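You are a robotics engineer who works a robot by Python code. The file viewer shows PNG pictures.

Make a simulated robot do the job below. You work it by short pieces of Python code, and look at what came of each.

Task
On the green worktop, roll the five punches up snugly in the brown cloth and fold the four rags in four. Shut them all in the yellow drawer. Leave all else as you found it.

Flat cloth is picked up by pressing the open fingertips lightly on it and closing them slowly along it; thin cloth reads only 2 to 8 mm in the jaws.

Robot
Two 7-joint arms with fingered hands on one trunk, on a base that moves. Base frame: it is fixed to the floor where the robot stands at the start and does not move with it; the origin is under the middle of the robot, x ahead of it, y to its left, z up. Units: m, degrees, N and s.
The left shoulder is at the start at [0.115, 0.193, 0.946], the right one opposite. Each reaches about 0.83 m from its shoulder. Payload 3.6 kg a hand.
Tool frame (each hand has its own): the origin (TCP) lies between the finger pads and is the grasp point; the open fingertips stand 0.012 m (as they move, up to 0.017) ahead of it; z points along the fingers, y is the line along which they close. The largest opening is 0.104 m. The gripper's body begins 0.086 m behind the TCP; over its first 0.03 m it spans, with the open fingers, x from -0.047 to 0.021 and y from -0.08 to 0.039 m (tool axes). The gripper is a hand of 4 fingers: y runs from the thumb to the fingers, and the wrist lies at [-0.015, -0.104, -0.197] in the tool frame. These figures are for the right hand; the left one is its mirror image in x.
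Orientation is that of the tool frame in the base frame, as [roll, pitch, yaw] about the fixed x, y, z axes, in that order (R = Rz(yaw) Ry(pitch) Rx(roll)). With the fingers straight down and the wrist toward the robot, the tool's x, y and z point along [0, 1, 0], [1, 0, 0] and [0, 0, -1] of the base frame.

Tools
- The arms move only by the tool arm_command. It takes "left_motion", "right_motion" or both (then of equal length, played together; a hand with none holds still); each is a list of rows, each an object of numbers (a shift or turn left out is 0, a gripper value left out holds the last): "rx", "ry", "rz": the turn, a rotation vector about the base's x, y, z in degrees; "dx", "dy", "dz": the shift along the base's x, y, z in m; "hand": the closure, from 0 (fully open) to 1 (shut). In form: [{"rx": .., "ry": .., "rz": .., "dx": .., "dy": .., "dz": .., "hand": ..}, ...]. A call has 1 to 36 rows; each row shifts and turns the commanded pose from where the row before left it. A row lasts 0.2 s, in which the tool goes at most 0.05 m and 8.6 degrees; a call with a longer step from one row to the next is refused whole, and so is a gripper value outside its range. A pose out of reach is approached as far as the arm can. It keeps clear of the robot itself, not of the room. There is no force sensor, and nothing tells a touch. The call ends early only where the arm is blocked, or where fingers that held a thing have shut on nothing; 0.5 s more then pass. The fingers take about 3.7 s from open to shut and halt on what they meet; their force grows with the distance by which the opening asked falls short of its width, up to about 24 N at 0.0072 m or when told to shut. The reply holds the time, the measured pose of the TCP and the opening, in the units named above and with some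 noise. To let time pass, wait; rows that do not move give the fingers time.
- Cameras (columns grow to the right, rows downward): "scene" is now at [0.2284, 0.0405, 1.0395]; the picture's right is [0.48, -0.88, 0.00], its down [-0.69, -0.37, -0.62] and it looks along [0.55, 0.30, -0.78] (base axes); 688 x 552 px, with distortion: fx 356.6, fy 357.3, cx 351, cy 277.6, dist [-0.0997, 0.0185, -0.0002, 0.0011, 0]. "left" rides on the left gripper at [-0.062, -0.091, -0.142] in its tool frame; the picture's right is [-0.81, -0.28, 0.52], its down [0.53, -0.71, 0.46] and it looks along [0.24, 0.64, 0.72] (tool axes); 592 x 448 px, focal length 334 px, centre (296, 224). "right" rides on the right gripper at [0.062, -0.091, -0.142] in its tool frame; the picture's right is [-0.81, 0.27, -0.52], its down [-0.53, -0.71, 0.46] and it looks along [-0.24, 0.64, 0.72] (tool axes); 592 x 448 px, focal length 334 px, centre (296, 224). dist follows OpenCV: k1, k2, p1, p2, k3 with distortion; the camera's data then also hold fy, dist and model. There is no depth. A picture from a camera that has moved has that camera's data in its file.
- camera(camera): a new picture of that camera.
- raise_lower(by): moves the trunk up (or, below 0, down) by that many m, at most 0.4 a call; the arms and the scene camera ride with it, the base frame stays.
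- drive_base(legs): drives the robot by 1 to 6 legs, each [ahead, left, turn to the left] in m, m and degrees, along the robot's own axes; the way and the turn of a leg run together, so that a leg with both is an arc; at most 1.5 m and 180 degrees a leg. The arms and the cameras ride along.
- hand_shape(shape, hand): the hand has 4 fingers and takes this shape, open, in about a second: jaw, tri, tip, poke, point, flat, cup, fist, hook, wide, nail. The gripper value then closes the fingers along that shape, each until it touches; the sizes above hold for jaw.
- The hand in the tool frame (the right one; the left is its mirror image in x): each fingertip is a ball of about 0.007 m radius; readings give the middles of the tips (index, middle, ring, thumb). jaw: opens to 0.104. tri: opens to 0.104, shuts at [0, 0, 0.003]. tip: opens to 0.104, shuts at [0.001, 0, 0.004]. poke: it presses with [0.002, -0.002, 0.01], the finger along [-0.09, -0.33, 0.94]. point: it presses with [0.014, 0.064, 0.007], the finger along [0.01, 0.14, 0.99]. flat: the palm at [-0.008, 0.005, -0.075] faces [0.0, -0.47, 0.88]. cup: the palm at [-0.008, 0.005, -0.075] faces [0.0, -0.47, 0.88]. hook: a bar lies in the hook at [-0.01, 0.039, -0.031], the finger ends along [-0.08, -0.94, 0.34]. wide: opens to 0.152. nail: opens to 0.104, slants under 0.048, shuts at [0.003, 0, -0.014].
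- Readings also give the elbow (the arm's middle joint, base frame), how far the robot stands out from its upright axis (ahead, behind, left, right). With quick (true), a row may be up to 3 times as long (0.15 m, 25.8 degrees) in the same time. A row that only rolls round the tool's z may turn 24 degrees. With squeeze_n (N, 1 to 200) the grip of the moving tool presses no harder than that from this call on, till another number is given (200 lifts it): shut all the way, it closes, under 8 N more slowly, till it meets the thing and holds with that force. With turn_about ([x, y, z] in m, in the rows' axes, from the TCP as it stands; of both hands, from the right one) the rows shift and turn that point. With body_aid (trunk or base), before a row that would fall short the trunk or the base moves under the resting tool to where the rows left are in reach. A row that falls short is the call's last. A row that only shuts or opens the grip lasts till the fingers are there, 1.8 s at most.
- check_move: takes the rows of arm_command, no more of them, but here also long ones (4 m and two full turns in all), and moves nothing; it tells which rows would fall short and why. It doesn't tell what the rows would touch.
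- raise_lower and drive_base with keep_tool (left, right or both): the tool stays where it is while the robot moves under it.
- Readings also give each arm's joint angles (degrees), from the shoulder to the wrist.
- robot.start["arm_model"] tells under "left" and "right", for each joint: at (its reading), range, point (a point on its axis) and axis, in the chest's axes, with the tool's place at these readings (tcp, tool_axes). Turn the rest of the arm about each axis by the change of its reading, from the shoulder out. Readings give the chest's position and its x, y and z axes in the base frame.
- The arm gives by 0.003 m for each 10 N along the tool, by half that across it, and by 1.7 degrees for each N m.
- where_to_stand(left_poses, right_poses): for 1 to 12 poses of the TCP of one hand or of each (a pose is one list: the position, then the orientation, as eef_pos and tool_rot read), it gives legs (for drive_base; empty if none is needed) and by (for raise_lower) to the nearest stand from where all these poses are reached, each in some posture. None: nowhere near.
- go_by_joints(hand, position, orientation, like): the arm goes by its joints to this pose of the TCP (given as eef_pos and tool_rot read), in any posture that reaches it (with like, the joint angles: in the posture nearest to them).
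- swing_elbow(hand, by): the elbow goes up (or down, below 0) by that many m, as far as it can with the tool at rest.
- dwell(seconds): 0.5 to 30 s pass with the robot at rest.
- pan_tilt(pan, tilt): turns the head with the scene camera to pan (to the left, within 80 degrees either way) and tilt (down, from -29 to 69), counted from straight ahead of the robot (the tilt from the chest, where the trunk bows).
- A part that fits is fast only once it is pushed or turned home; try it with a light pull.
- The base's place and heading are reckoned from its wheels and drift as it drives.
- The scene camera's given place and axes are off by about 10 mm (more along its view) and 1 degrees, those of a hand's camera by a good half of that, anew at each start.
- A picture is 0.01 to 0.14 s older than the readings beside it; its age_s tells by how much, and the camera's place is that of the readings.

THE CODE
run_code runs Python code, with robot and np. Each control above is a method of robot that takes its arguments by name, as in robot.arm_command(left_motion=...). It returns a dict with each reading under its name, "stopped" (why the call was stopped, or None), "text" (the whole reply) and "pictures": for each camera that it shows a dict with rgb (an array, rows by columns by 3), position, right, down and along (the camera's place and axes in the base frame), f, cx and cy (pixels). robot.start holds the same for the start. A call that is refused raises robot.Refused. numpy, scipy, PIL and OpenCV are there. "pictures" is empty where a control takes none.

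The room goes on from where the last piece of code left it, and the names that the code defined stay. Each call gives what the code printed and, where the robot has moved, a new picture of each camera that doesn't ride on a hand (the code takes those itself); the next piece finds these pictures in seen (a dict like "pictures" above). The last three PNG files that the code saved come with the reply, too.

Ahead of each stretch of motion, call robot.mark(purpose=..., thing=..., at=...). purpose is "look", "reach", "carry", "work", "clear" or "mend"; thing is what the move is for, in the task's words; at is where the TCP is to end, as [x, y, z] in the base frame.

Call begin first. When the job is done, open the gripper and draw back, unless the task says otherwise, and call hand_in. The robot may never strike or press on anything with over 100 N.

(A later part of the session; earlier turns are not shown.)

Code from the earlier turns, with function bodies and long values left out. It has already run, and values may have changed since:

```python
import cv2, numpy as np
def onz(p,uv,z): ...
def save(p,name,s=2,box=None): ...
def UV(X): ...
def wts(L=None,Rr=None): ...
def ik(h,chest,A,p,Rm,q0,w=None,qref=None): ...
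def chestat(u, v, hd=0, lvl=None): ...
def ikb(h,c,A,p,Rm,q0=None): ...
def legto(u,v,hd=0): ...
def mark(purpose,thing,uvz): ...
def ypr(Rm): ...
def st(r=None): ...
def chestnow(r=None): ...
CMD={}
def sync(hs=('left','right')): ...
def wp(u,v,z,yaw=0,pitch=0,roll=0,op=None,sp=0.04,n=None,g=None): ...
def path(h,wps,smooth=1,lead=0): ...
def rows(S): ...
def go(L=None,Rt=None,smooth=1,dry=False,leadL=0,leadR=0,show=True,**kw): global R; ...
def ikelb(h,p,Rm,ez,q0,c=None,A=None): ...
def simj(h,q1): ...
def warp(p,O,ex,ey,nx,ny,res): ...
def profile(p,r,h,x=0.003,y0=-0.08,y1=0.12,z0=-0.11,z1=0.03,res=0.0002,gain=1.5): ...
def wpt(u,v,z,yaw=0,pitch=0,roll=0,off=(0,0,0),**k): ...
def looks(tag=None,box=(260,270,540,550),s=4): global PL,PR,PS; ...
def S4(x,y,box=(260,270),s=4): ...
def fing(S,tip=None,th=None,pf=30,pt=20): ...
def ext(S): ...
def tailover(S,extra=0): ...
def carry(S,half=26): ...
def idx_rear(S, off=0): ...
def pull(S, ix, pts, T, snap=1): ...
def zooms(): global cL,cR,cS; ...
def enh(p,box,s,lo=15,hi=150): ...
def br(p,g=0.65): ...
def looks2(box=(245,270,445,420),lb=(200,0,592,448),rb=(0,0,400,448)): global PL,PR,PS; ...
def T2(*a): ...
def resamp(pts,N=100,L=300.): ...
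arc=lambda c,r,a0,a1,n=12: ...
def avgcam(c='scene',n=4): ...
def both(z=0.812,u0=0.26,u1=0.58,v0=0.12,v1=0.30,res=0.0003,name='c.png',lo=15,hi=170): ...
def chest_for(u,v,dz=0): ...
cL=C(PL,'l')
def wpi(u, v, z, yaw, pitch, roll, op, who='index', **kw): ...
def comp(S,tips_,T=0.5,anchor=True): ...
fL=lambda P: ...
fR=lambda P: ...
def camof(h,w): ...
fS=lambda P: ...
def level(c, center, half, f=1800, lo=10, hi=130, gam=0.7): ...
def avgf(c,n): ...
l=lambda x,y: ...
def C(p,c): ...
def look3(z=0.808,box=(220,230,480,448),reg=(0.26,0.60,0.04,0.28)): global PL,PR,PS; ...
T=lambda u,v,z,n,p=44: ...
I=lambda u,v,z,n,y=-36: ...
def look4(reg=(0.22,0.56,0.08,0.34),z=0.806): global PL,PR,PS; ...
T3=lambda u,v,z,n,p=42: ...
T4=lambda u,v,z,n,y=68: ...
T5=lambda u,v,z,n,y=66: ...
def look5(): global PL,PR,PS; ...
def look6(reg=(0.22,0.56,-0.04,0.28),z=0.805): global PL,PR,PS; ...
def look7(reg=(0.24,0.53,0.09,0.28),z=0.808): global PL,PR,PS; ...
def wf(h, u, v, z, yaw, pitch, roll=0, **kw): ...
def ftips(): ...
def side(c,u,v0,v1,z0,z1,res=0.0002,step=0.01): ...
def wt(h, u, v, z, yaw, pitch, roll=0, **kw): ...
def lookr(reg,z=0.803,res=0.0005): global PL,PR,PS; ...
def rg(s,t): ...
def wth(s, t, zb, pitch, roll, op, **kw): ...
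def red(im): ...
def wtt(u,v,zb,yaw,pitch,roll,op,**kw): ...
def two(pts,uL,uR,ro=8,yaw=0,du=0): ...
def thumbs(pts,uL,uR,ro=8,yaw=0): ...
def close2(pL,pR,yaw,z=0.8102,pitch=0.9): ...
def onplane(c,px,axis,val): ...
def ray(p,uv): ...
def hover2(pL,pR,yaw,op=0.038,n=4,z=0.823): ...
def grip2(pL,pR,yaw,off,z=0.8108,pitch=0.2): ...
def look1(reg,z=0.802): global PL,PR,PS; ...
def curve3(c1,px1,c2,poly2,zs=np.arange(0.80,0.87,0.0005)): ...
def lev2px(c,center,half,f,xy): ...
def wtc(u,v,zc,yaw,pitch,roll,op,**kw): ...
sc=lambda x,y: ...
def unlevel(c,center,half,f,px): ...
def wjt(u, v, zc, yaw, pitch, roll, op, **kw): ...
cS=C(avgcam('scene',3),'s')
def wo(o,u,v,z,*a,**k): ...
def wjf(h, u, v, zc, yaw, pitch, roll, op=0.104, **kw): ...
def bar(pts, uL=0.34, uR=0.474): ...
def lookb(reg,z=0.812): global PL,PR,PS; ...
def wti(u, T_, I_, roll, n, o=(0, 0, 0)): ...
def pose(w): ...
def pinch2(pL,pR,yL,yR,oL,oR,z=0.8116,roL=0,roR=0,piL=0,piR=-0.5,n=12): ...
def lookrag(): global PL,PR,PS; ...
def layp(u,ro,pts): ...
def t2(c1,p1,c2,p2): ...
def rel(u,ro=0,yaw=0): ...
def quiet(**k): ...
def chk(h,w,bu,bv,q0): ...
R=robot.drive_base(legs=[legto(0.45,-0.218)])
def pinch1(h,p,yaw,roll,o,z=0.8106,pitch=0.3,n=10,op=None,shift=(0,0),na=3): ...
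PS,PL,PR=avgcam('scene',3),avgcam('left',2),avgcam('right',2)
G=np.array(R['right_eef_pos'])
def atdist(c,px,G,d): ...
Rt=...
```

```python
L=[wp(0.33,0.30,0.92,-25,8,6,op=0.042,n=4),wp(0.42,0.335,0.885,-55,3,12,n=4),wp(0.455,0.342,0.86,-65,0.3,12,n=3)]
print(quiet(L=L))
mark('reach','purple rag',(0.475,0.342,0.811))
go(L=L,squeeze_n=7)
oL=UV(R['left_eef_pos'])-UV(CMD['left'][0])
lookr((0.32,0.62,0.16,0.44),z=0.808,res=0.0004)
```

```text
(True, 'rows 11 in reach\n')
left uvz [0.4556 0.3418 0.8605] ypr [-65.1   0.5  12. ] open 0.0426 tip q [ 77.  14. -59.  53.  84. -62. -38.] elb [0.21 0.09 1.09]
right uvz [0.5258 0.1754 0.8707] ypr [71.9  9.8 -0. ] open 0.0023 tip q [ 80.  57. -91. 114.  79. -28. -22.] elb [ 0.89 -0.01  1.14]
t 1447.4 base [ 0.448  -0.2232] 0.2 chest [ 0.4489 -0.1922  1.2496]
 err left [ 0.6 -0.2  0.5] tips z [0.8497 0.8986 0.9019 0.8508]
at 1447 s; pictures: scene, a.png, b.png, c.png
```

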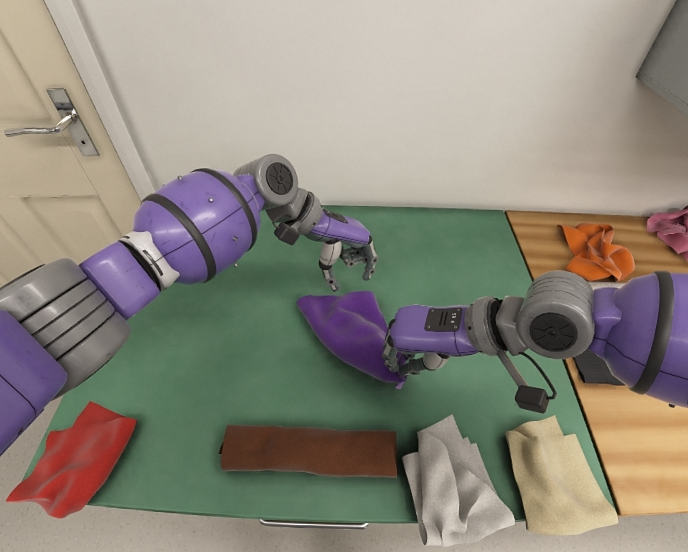

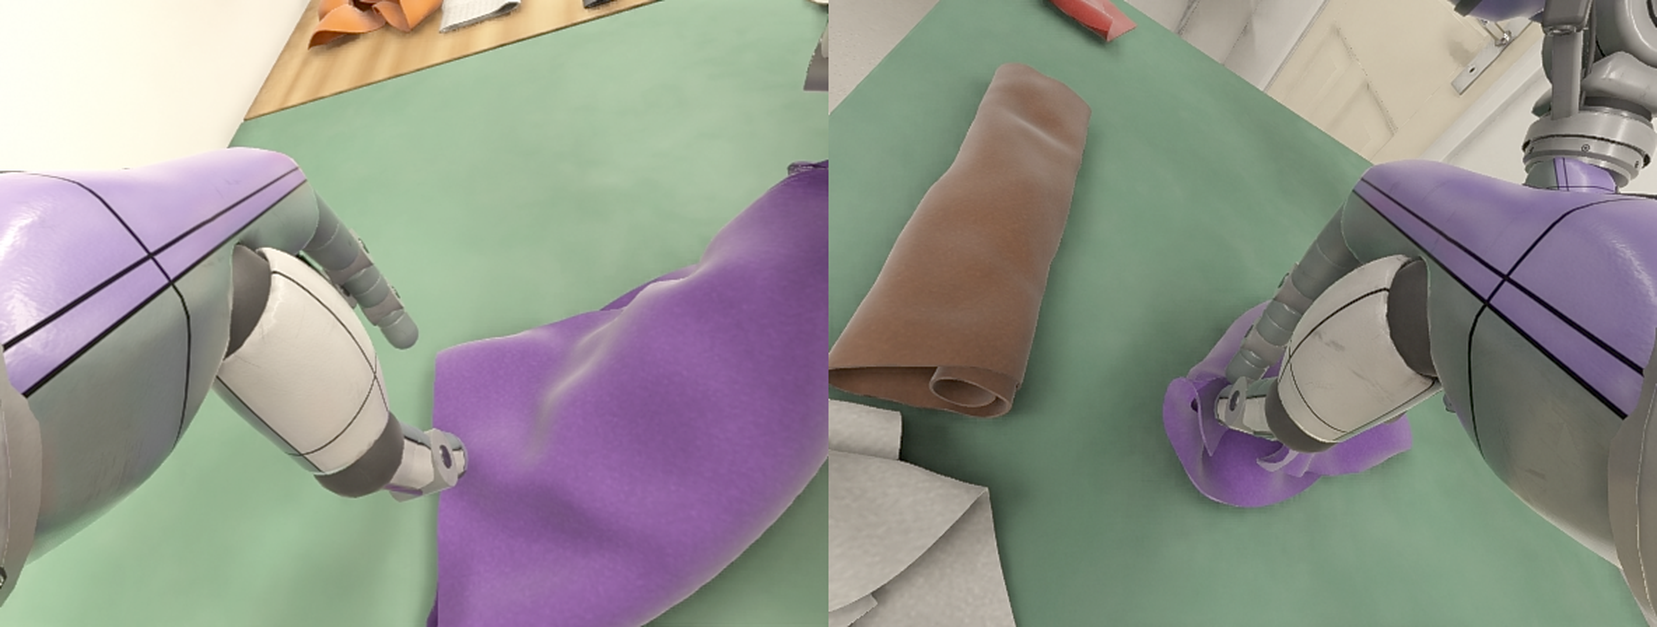

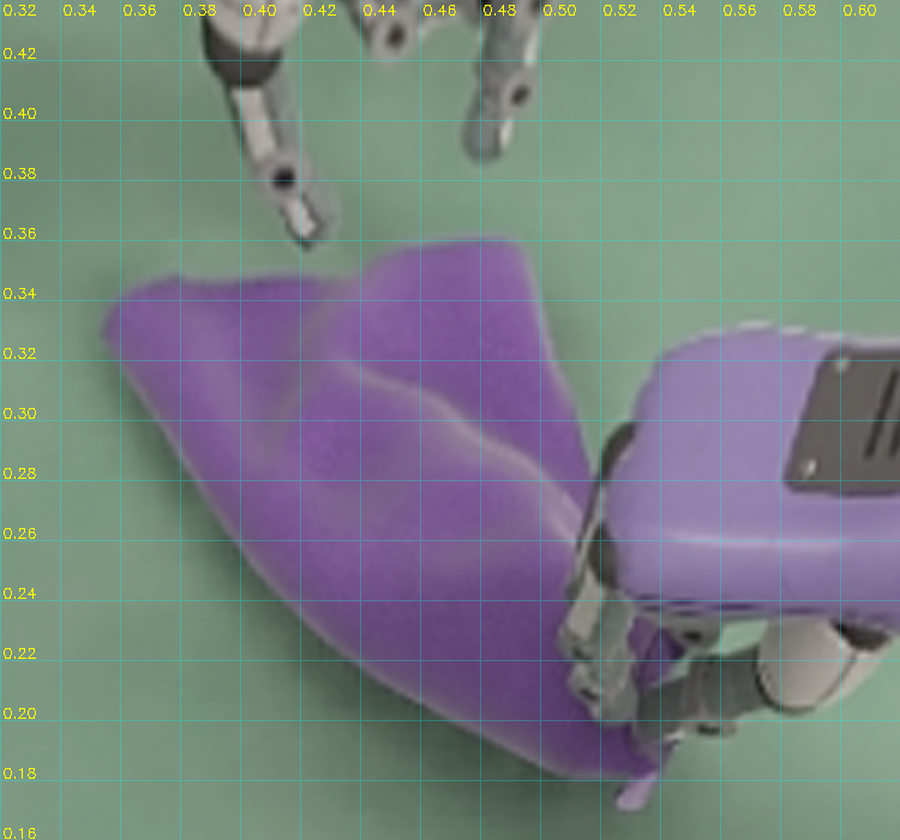

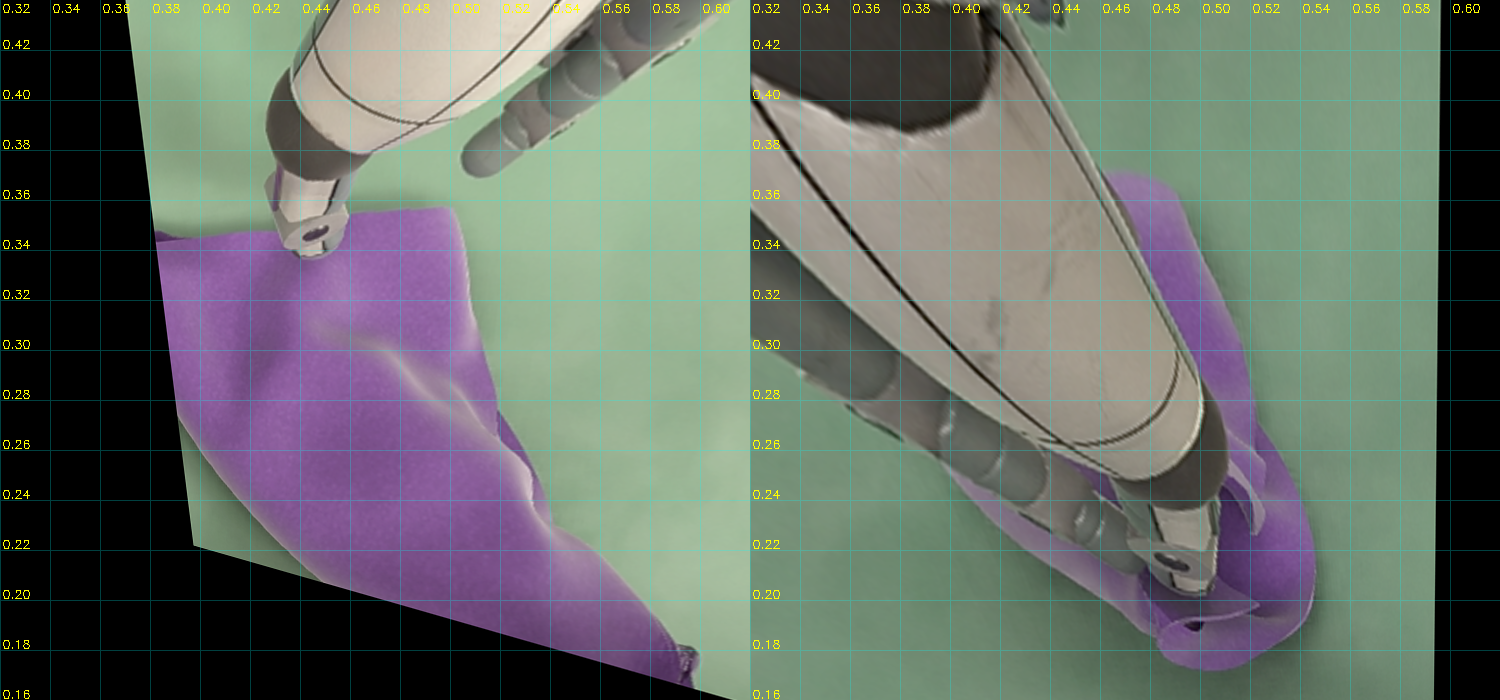

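```python
pinch1('left',(0.486,0.342),-80,12,oL,z=0.8132,pitch=-3,n=11,op=0.042,shift=(-0.017,-0.003),na=4)
lookr((0.32,0.62,0.16,0.44),z=0.808,res=0.0004)
```

```text
rows 7 left hand would fall short: row 4 (row 4: the arm is stretched; short by 0.01 m and 3.0 degrees; the last pose is in reach with the trunk moved by -0.1 m; with body_aid the robot looks for a place from which the rows are in reach)
left fingertips at the last pose, as now bent (base frame): [[0.779, 0.474, 0.807], [0.743, 0.478, 0.858], [0.733, 0.492, 0.861], [0.728, 0.448, 0.811]]
Traceback (most recent call last):
  File "code490", line 1, in <module>
    pinch1('left',(0.486,0.342),-80,12,oL,z=0.8132,pitch=-3,n=11,op=0.042,shift=(-0.017,-0.003),na=4)
    ~~~~~~^^^^^^^^^^^^^^^^^^^^^^^^^^^^^^^^^^^^^^^^^^^^^^^^^^^^^^^^^^^^^^^^^^^^^^^^^^^^^^^^^^^^^^^^^^^
  File "code482", line 4, in pinch1
    go(**{k:[wo(o,*p,z+0.007,yaw,pitch,roll,op=op,n=na),wo(o,*p,z,yaw,pitch,roll,n=2),wo(o,*p,z,yaw,pitch,roll,n=1)]},smooth=0,squeeze_n=7,show=False);ftips()
    ~~^^^^^^^^^^^^^^^^^^^^^^^^^^^^^^^^^^^^^^^^^^^^^^^^^^^^^^^^^^^^^^^^^^^^^^^^^^^^^^^^^^^^^^^^^^^^^^^^^^^^^^^^^^^^^^^^^^^^^^^^^^^^^^^^^^^^^^^^^^^^^^^^
  File "code14", line 45, in go
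    if not ok: raise RuntimeError('check failed')
               ^^^^^^^^^^^^^^^^^^^^^^^^^^^^^^^^^^
RuntimeError: check failed
at 1447 s; pictures: scene
```

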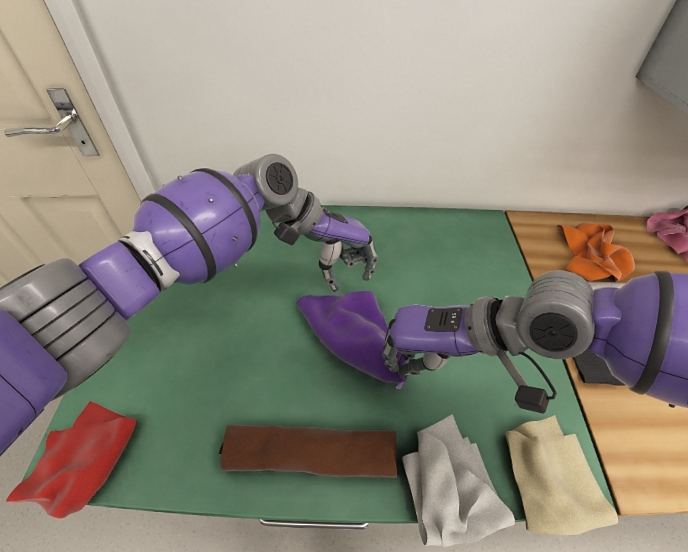

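```python
pinch1('left',(0.486,0.342),-77,0,oL,z=0.8132,pitch=-3,n=11,op=0.042,shift=(-0.017,-0.004),na=4)
lookr((0.32,0.62,0.16,0.44),z=0.808,res=0.0004)
```

```text
left [[0.5134, 0.3496, 0.8084], [0.4828, 0.35, 0.8618], [0.4763, 0.3655, 0.869], [0.4578, 0.3354, 0.8126]]
right [[0.5185, 0.1768, 0.8685], [0.5407, 0.1801, 0.9253], [0.5502, 0.194, 0.9312], [0.5321, 0.1733, 0.8652]]
left uvz [0.4684 0.3385 0.8131] ypr [-76.9  -2.9  -0.1] open 0.009 tip q [ 76.  10. -66.  51.  80. -57. -50.] elb [0.23 0.09 1.08]
right uvz [0.5262 0.1756 0.8698] ypr [71.9  9.8 -0. ] open 0.0023 tip q [ 80.  57. -91. 114.  79. -28. -22.] elb [ 0.89 -0.    1.14]
t 1451.7 base [ 0.448  -0.2232] 0.2 chest [ 0.4493 -0.1923  1.25  ]
 err left [ 0.1  0.2 -0.1] tips z [0.8022 0.8644 0.8722 0.8047]
left [[0.4753, 0.3376, 0.8092], [0.4668, 0.3462, 0.8714], [0.4627, 0.3622, 0.8792], [0.4611, 0.3359, 0.8117]]
right [[0.5185, 0.1769, 0.8676], [0.5407, 0.1803, 0.9244], [0.5503, 0.1942, 0.9303], [0.5322, 0.1735, 0.8643]]
at 1452 s; pictures: scene, a.png, b.png, c.png
```

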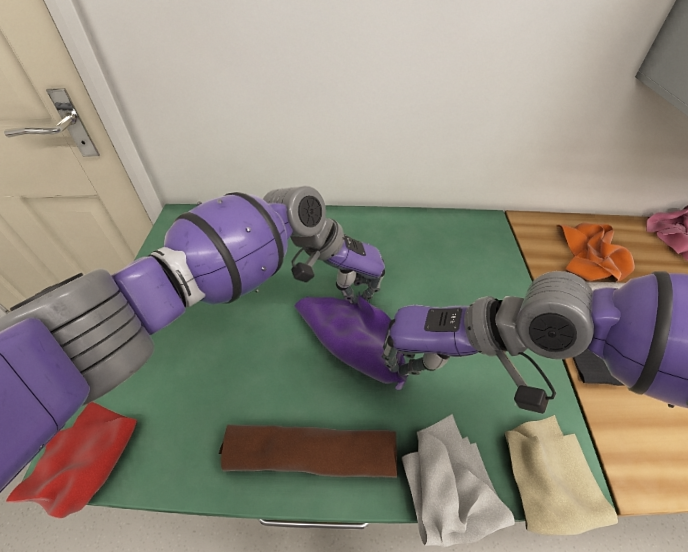

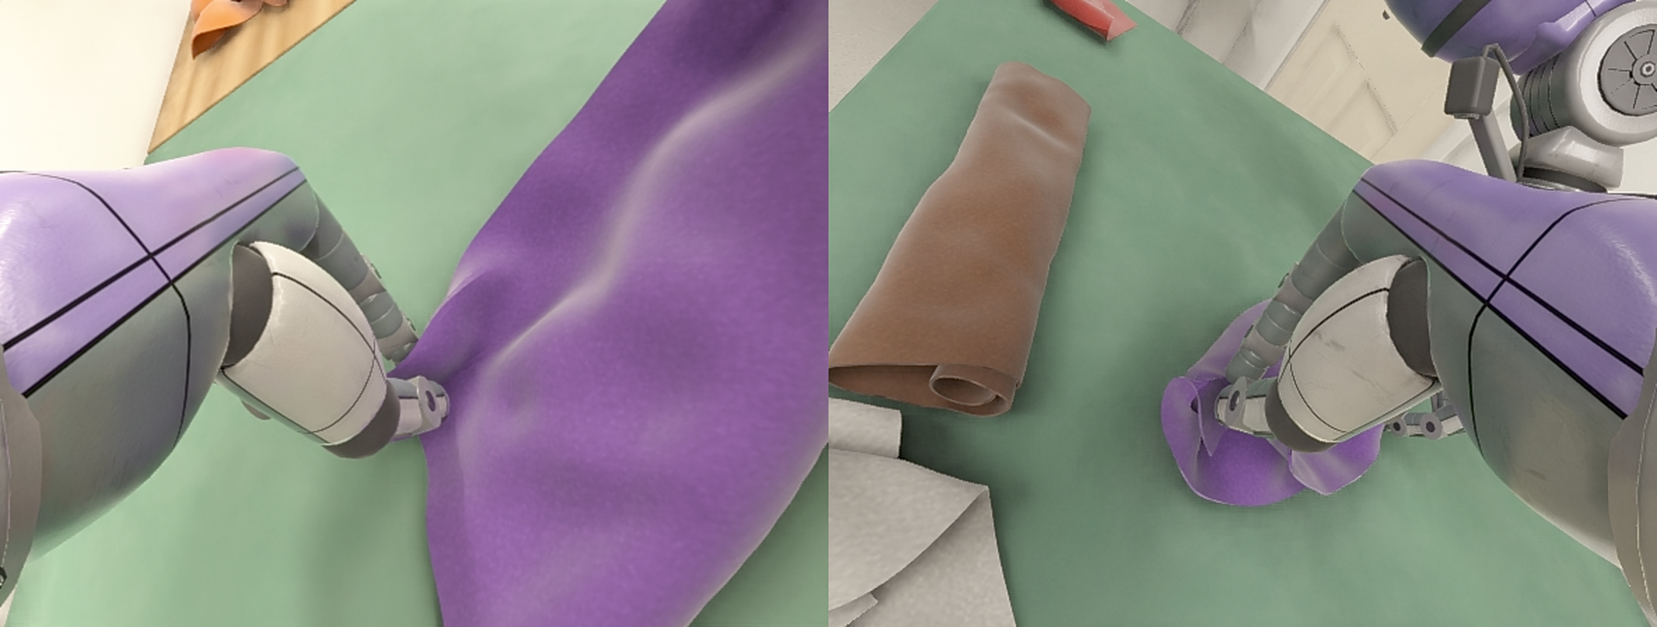

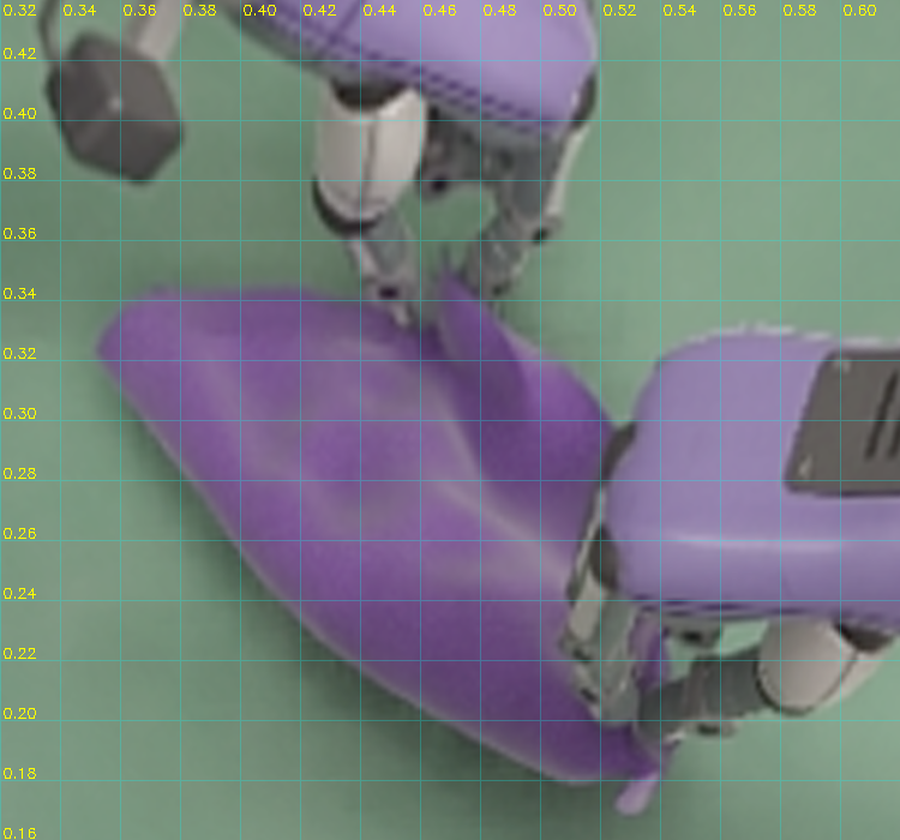

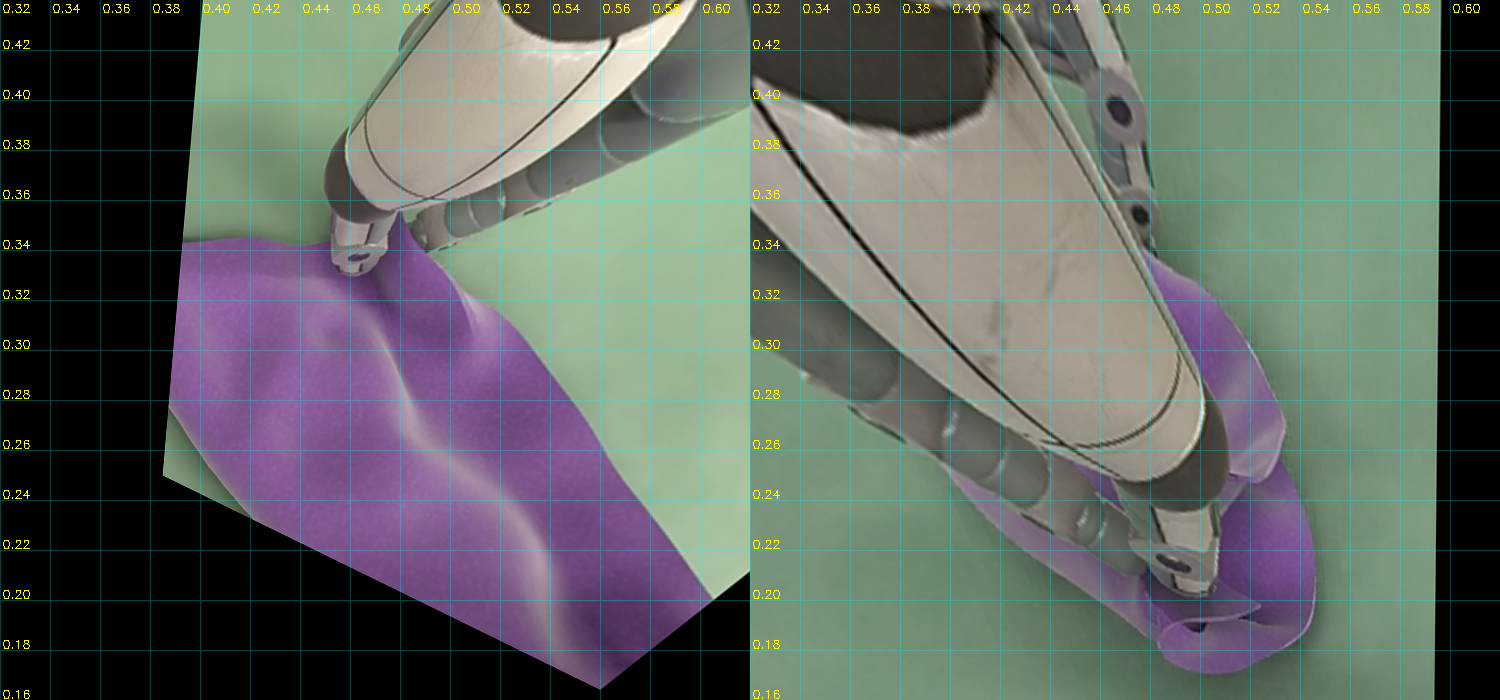

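```python
L=[wp(0.462,0.345,0.85,-75,0,-3,n=3),wp(0.44,0.362,0.94,-68,12,-10,n=4),wp(0.42,0.37,1.06,-62,28,-12,n=5)]
Rt=[wp(0.523,0.18,0.885,70,14,0,n=3),wp(0.513,0.185,0.95,60,28,0,n=4),wp(0.503,0.19,1.06,50,44,0,n=5)]
print(quiet(L=L,Rt=Rt))
mark('mend','purple rag',(0.42,0.37,1.06))
go(L=L,Rt=Rt,squeeze_n=9)
```

```text
(True, 'rows 12 in reach\n')
left uvz [0.4198 0.3704 1.06  ] ypr [-62.   27.8 -12. ] open 0.0061 tip q [ 75.  36. -50.  98.  70. -43. -19.] elb [0.09 0.05 1.1 ]
right uvz [0.5047 0.1906 1.0601] ypr [50.1 43.7  0.1] open 0.0 tip q [ 41.  64. -40. 139.  28. -20.  34.] elb [ 0.92 -0.1   1.11]
t 1454.7 base [ 0.448  -0.2232] 0.2 chest [ 0.4493 -0.1923  1.25  ]
 err left [-0.2  0.4  0. ] tips z [1.0537 1.1035 1.113  1.0483]
 err right [1.7 0.6 0.1] tips z [1.0546 1.0905 1.0938 1.0456]
at 1455 s; pictures: scene
```

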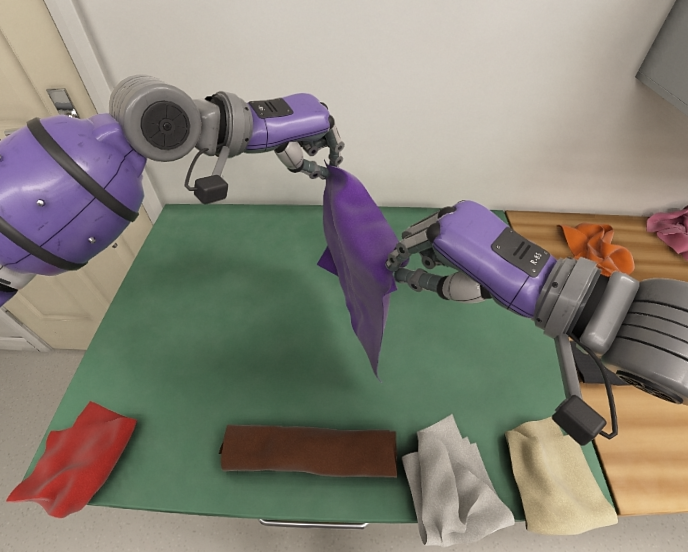

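```python
PS,PL,PR=avgcam('scene',3),avgcam('left',2),avgcam('right',2);zooms()
save(np.hstack([br(PL)['rgb'],br(PR)['rgb']]),'a.png',1.4)
save(br(PS)['rgb'],'c.png',4,(230,120,500,400))
```

```text
at 1457 s; pictures: a.png, c.png
```

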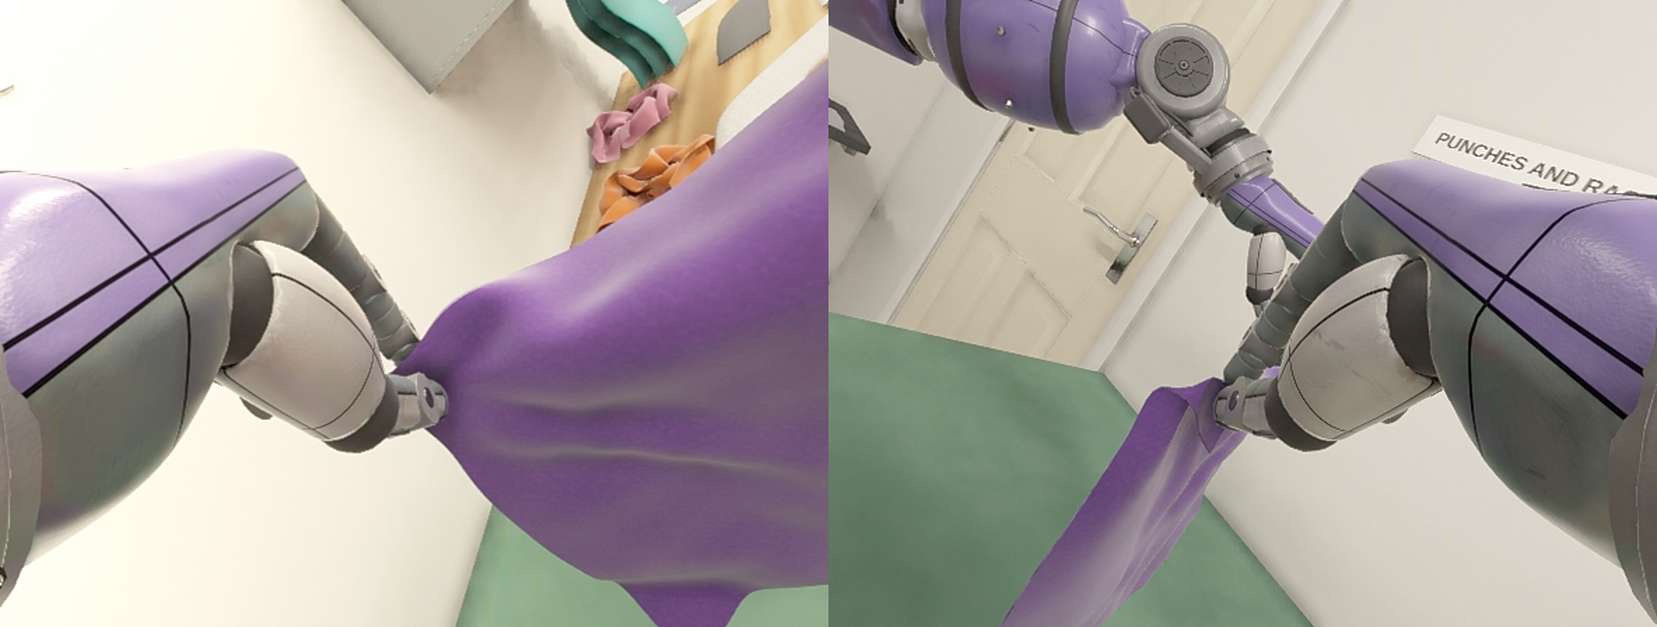

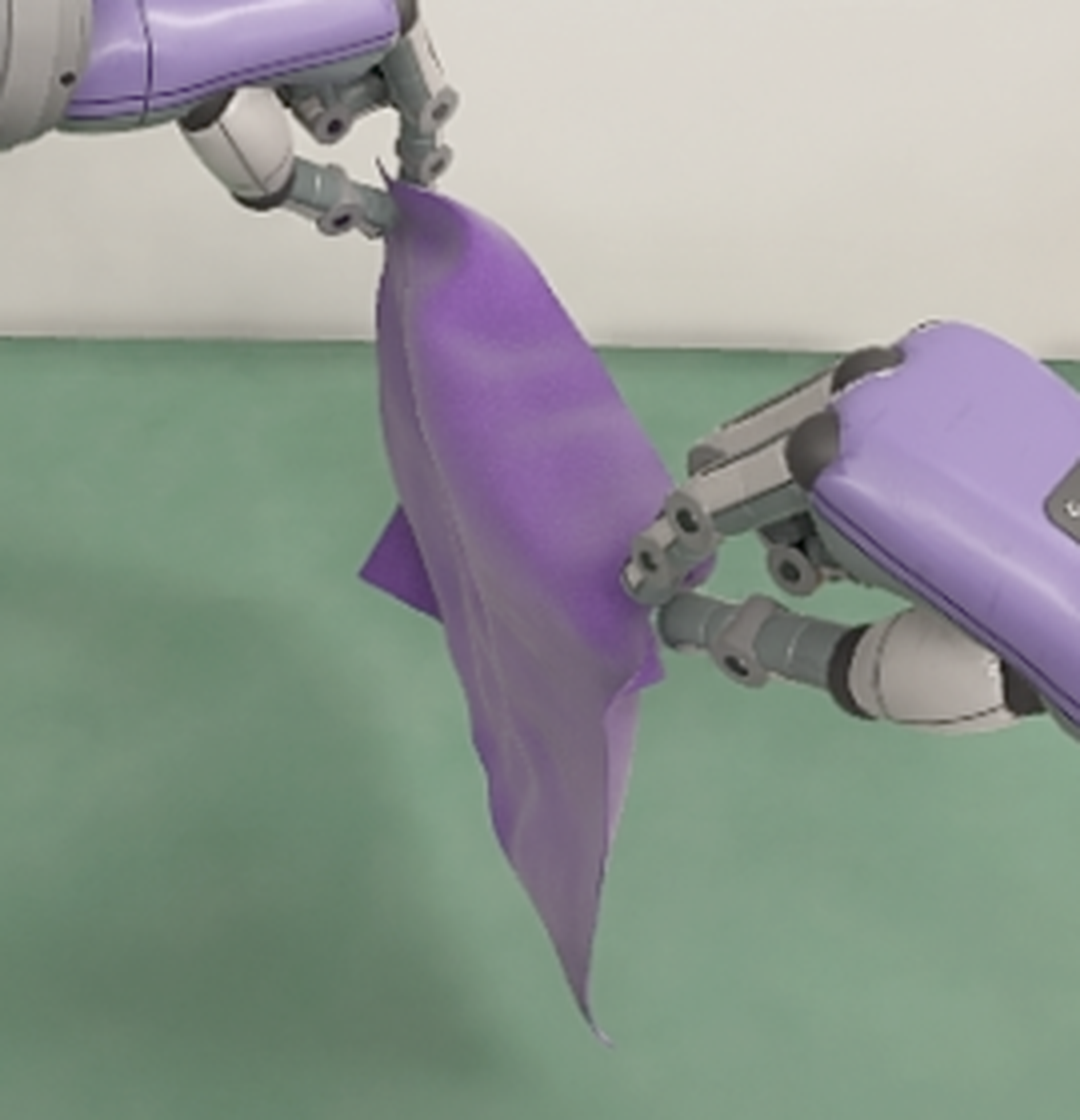

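```python
GR=np.array(R['right_eef_pos']);GL=np.array(R['left_eef_pos'])
for d in (0.225,0.24):
    print(atdist(cS,(230+610/4,120+1045/4),GR,d),atdist(cS,(230+360/4,120+575/4),GL,d))
al=np.radians(-72);lv=np.array([np.cos(al),np.sin(al)]);nv=np.array([-np.sin(al),np.cos(al)]);c0=np.array([0.465,0.298]);hs=0.099
def sl(s,h,oL_,oR_,n):
    c=c0+s*nv
    return wp(*(c-hs*lv),0.802+h,*oL_,n=n),wp(*(c+hs*lv),0.802+h,*oR_,n=n)
ph1=[sl(0.008,0.25,(-64,26,-16),(52,42,0),3),sl(0.0,0.222,(-64,24,-16),(52,40,0),2),sl(-0.07,0.162,(-64,16,-12),(52,34,0),4),sl(-0.148,0.098,(-64,8,-8),(54,26,0),4)]
ph2=[sl(-0.11,0.085,(-64,8,-10),(56,22,0),3),sl(-0.06,0.055,(-66,6,-14),(60,14,0),3),sl(-0.03,0.022,(-68,4,-16),(64,6,0),3)]
print(quiet(L=[p[0] for p in ph1+ph2],Rt=[p[1] for p in ph1+ph2]))
```

```text
[array([0.47, 0.01, 1.19]), array([0.504, 0.169, 0.836])] [array([0.428, 0.151, 1.108]), array([0.395, 0.398, 0.838])]
[array([0.468, 0.003, 1.205]), array([0.505, 0.176, 0.821])] [array([0.43 , 0.139, 1.121]), array([0.393, 0.41 , 0.825])]
(True, 'rows 22 in reach\n')
at 1457 s; pictures: scene
```

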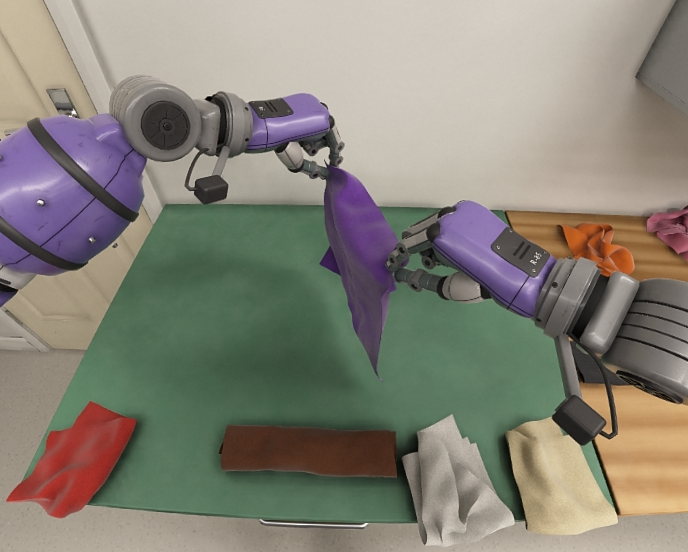

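```python
ph1=[sl(0.022,0.252,(-64,26,-18),(52,42,0),3),sl(-0.012,0.222,(-64,24,-16),(52,40,0),3),sl(-0.075,0.165,(-64,16,-12),(52,34,0),4),sl(-0.148,0.10,(-64,8,-8),(54,26,0),5)]
mark('work','purple rag',tuple(UV(ph1[-1][0]['p'])))
go(L=[p[0] for p in ph1],Rt=[p[1] for p in ph1],squeeze_n=8)
lookr((0.22,0.62,0.10,0.48),z=0.803)
```

```text
left uvz [0.2935 0.3469 0.9017] ypr [-63.9   7.9  -8.1] open 0.0038 tip q [ 69.  44. -55.  84.  84. -50. -44.] elb [0.06 0.02 1.1 ]
right uvz [0.3554 0.1587 0.9023] ypr [54.2 26.1  0.3] open 0.0009 tip q [ 45.  30. -63. 122.  14. -44.  24.] elb [ 0.78 -0.04  0.99]
t 1460.1 base [ 0.448  -0.2232] 0.2 chest [ 0.4488 -0.1921  1.2497]
 err left [-0.2  0.5 -0.3] tips z [0.892  0.9525 0.9623 0.8913]
 err right [0.6 0.6 0.3] tips z [0.8951 0.9431 0.9485 0.8886]
at 1460 s; pictures: scene, a.png, b.png, c.png
```

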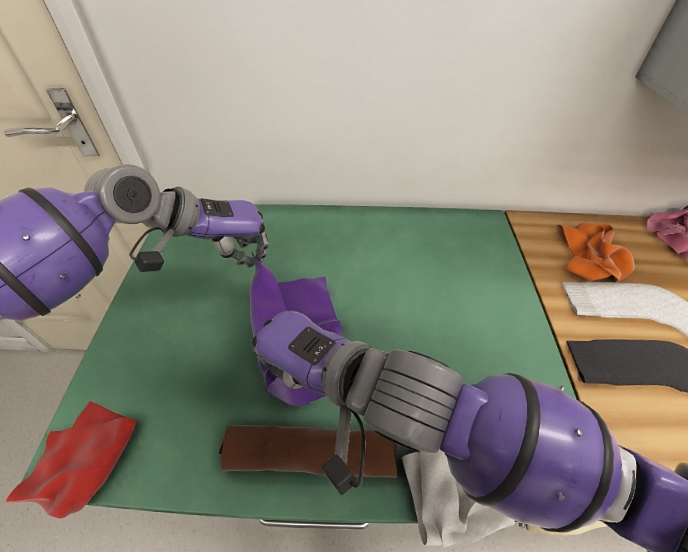

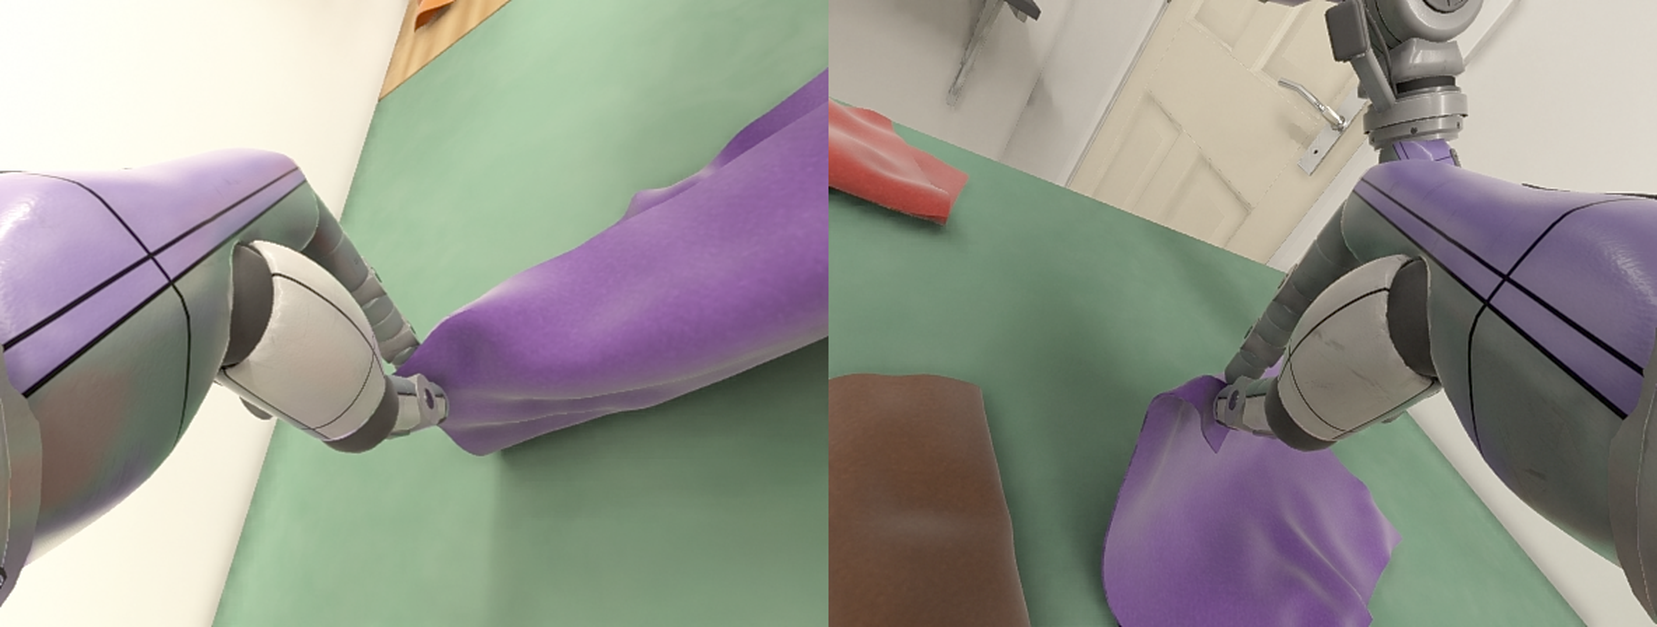

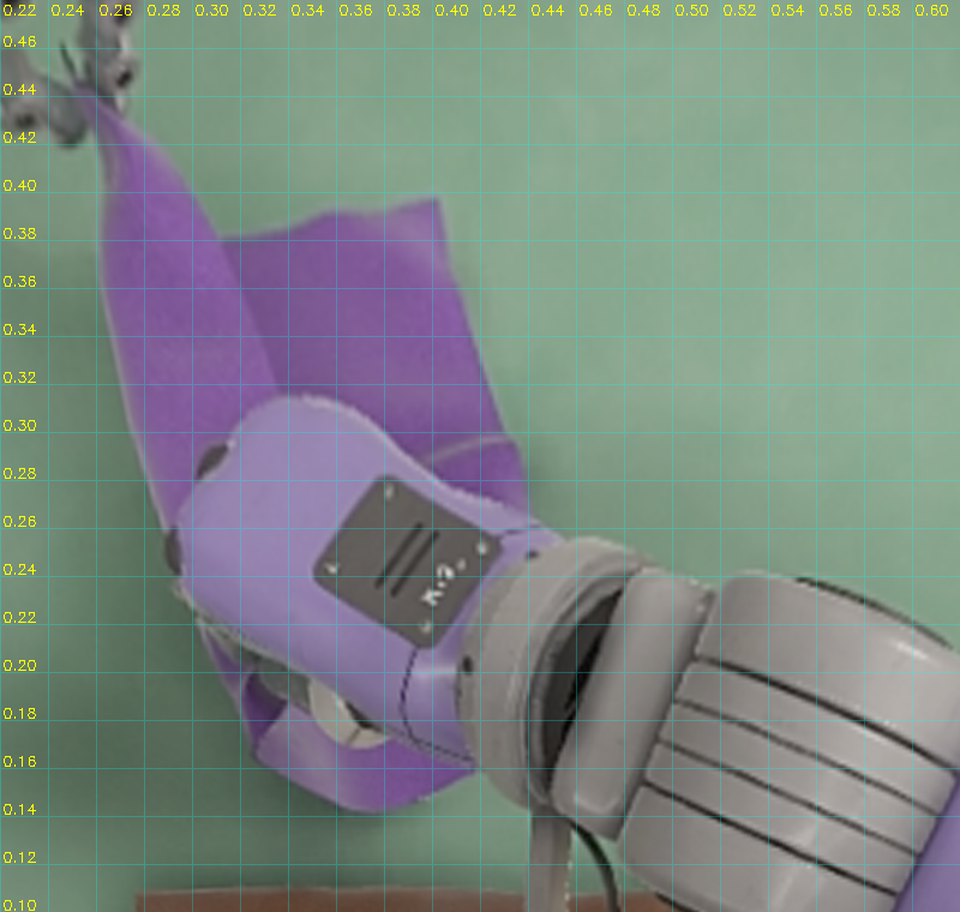

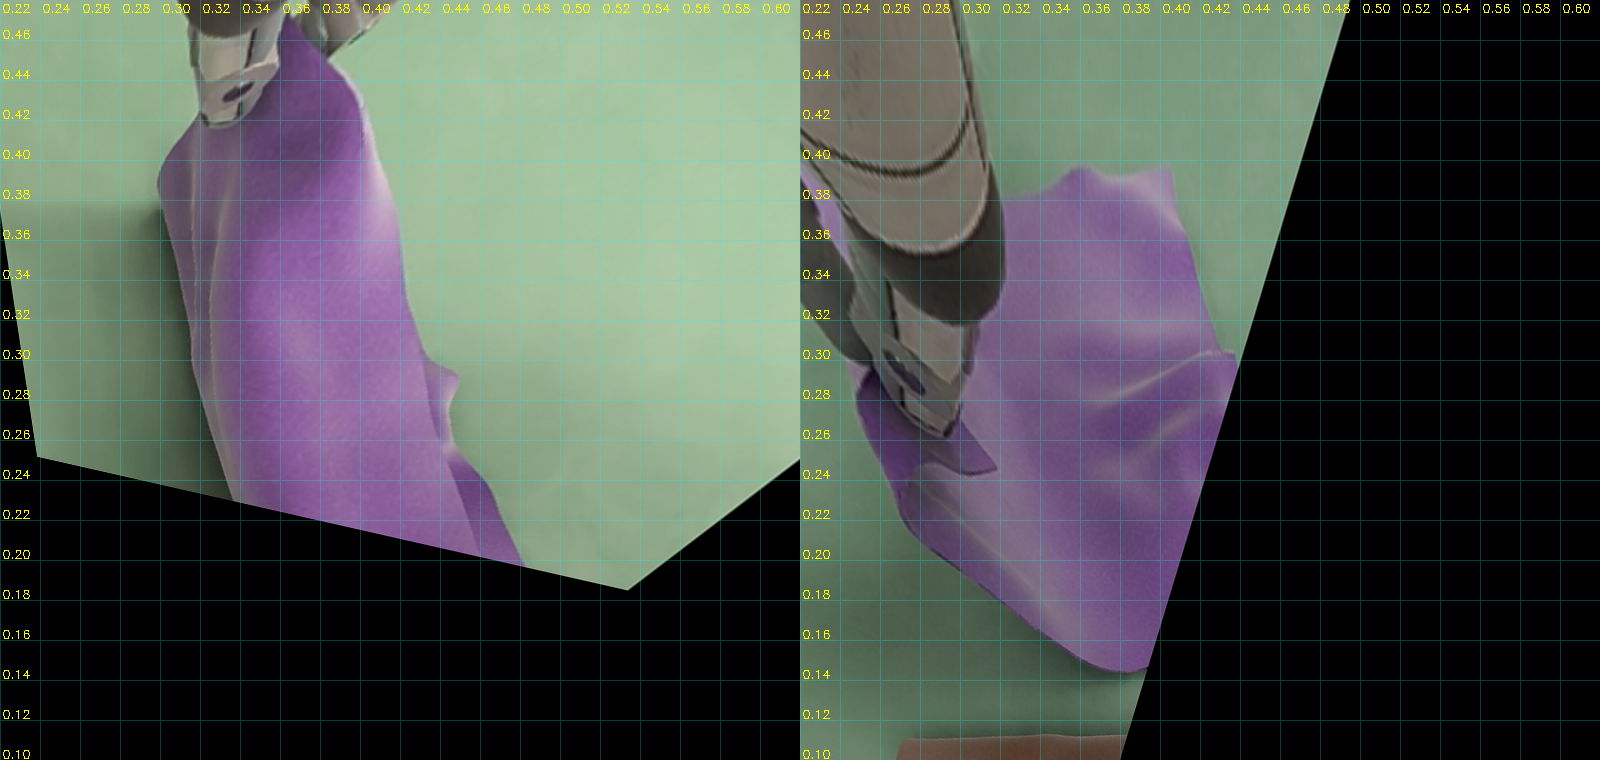

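```python
c0=np.array([0.4475,0.2875]);lv=np.array([0.376,-0.926]);nv=np.array([0.926,0.376])
def sl2(s,h,oL_,oR_,n,dL=-0.108,dR=0.090,ds=-0.004):
    return wp(*(c0+s*nv+dL*lv),0.802+h,*oL_,n=n),wp(*(c0+(s+ds)*nv+dR*lv),0.802+h,*oR_,n=n)
ph2=[sl2(-0.142,0.082,(-64,6,-8),(54,24,0),3),sl2(-0.115,0.078,(-64,6,-10),(56,22,0),3),sl2(-0.072,0.058,(-66,5,-13),(60,14,0),3),sl2(-0.036,0.03,(-68,4,-15),(64,6,0),4)]
print([np.round(UV(w['p']),3) for p in ph2 for w in p])
mark('work','purple rag',tuple(UV(ph2[-1][0]['p'])))
go(L=[p[0] for p in ph2],Rt=[p[1] for p in ph2],squeeze_n=8)
lookr((0.22,0.62,0.10,0.48),z=0.806)
```

```text
[array([0.275, 0.334, 0.884]), array([0.346, 0.149, 0.884]), array([0.3  , 0.344, 0.88 ]), array([0.371, 0.159, 0.88 ]), array([0.34, 0.36, 0.86]), array([0.411, 0.176, 0.86 ]), array([0.374, 0.374, 0.832]), array([0.444, 0.189, 0.832])]
left uvz [0.3746 0.3738 0.8319] ypr [-68.    3.9 -14.8] open 0.0038 tip q [ 70.  28. -63.  71.  70. -42. -44.] elb [0.13 0.05 1.07]
right uvz [0.4454 0.1899 0.8325] ypr [64.2  6.   0.2] open 0.0012 tip q [ 64.  39. -75. 108.  49. -43.   2.] elb [0.82 0.01 1.06]
t 1463.4 base [ 0.448  -0.2232] 0.2 chest [ 0.4492 -0.1921  1.2494]
 err left [ 1.1 -0.2 -0.1] tips z [0.8217 0.8829 0.8946 0.8221]
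 err right [1.1 0.8 0.5] tips z [0.8226 0.879  0.8868 0.8209]
at 1463 s; pictures: scene, a.png, b.png, c.png
```

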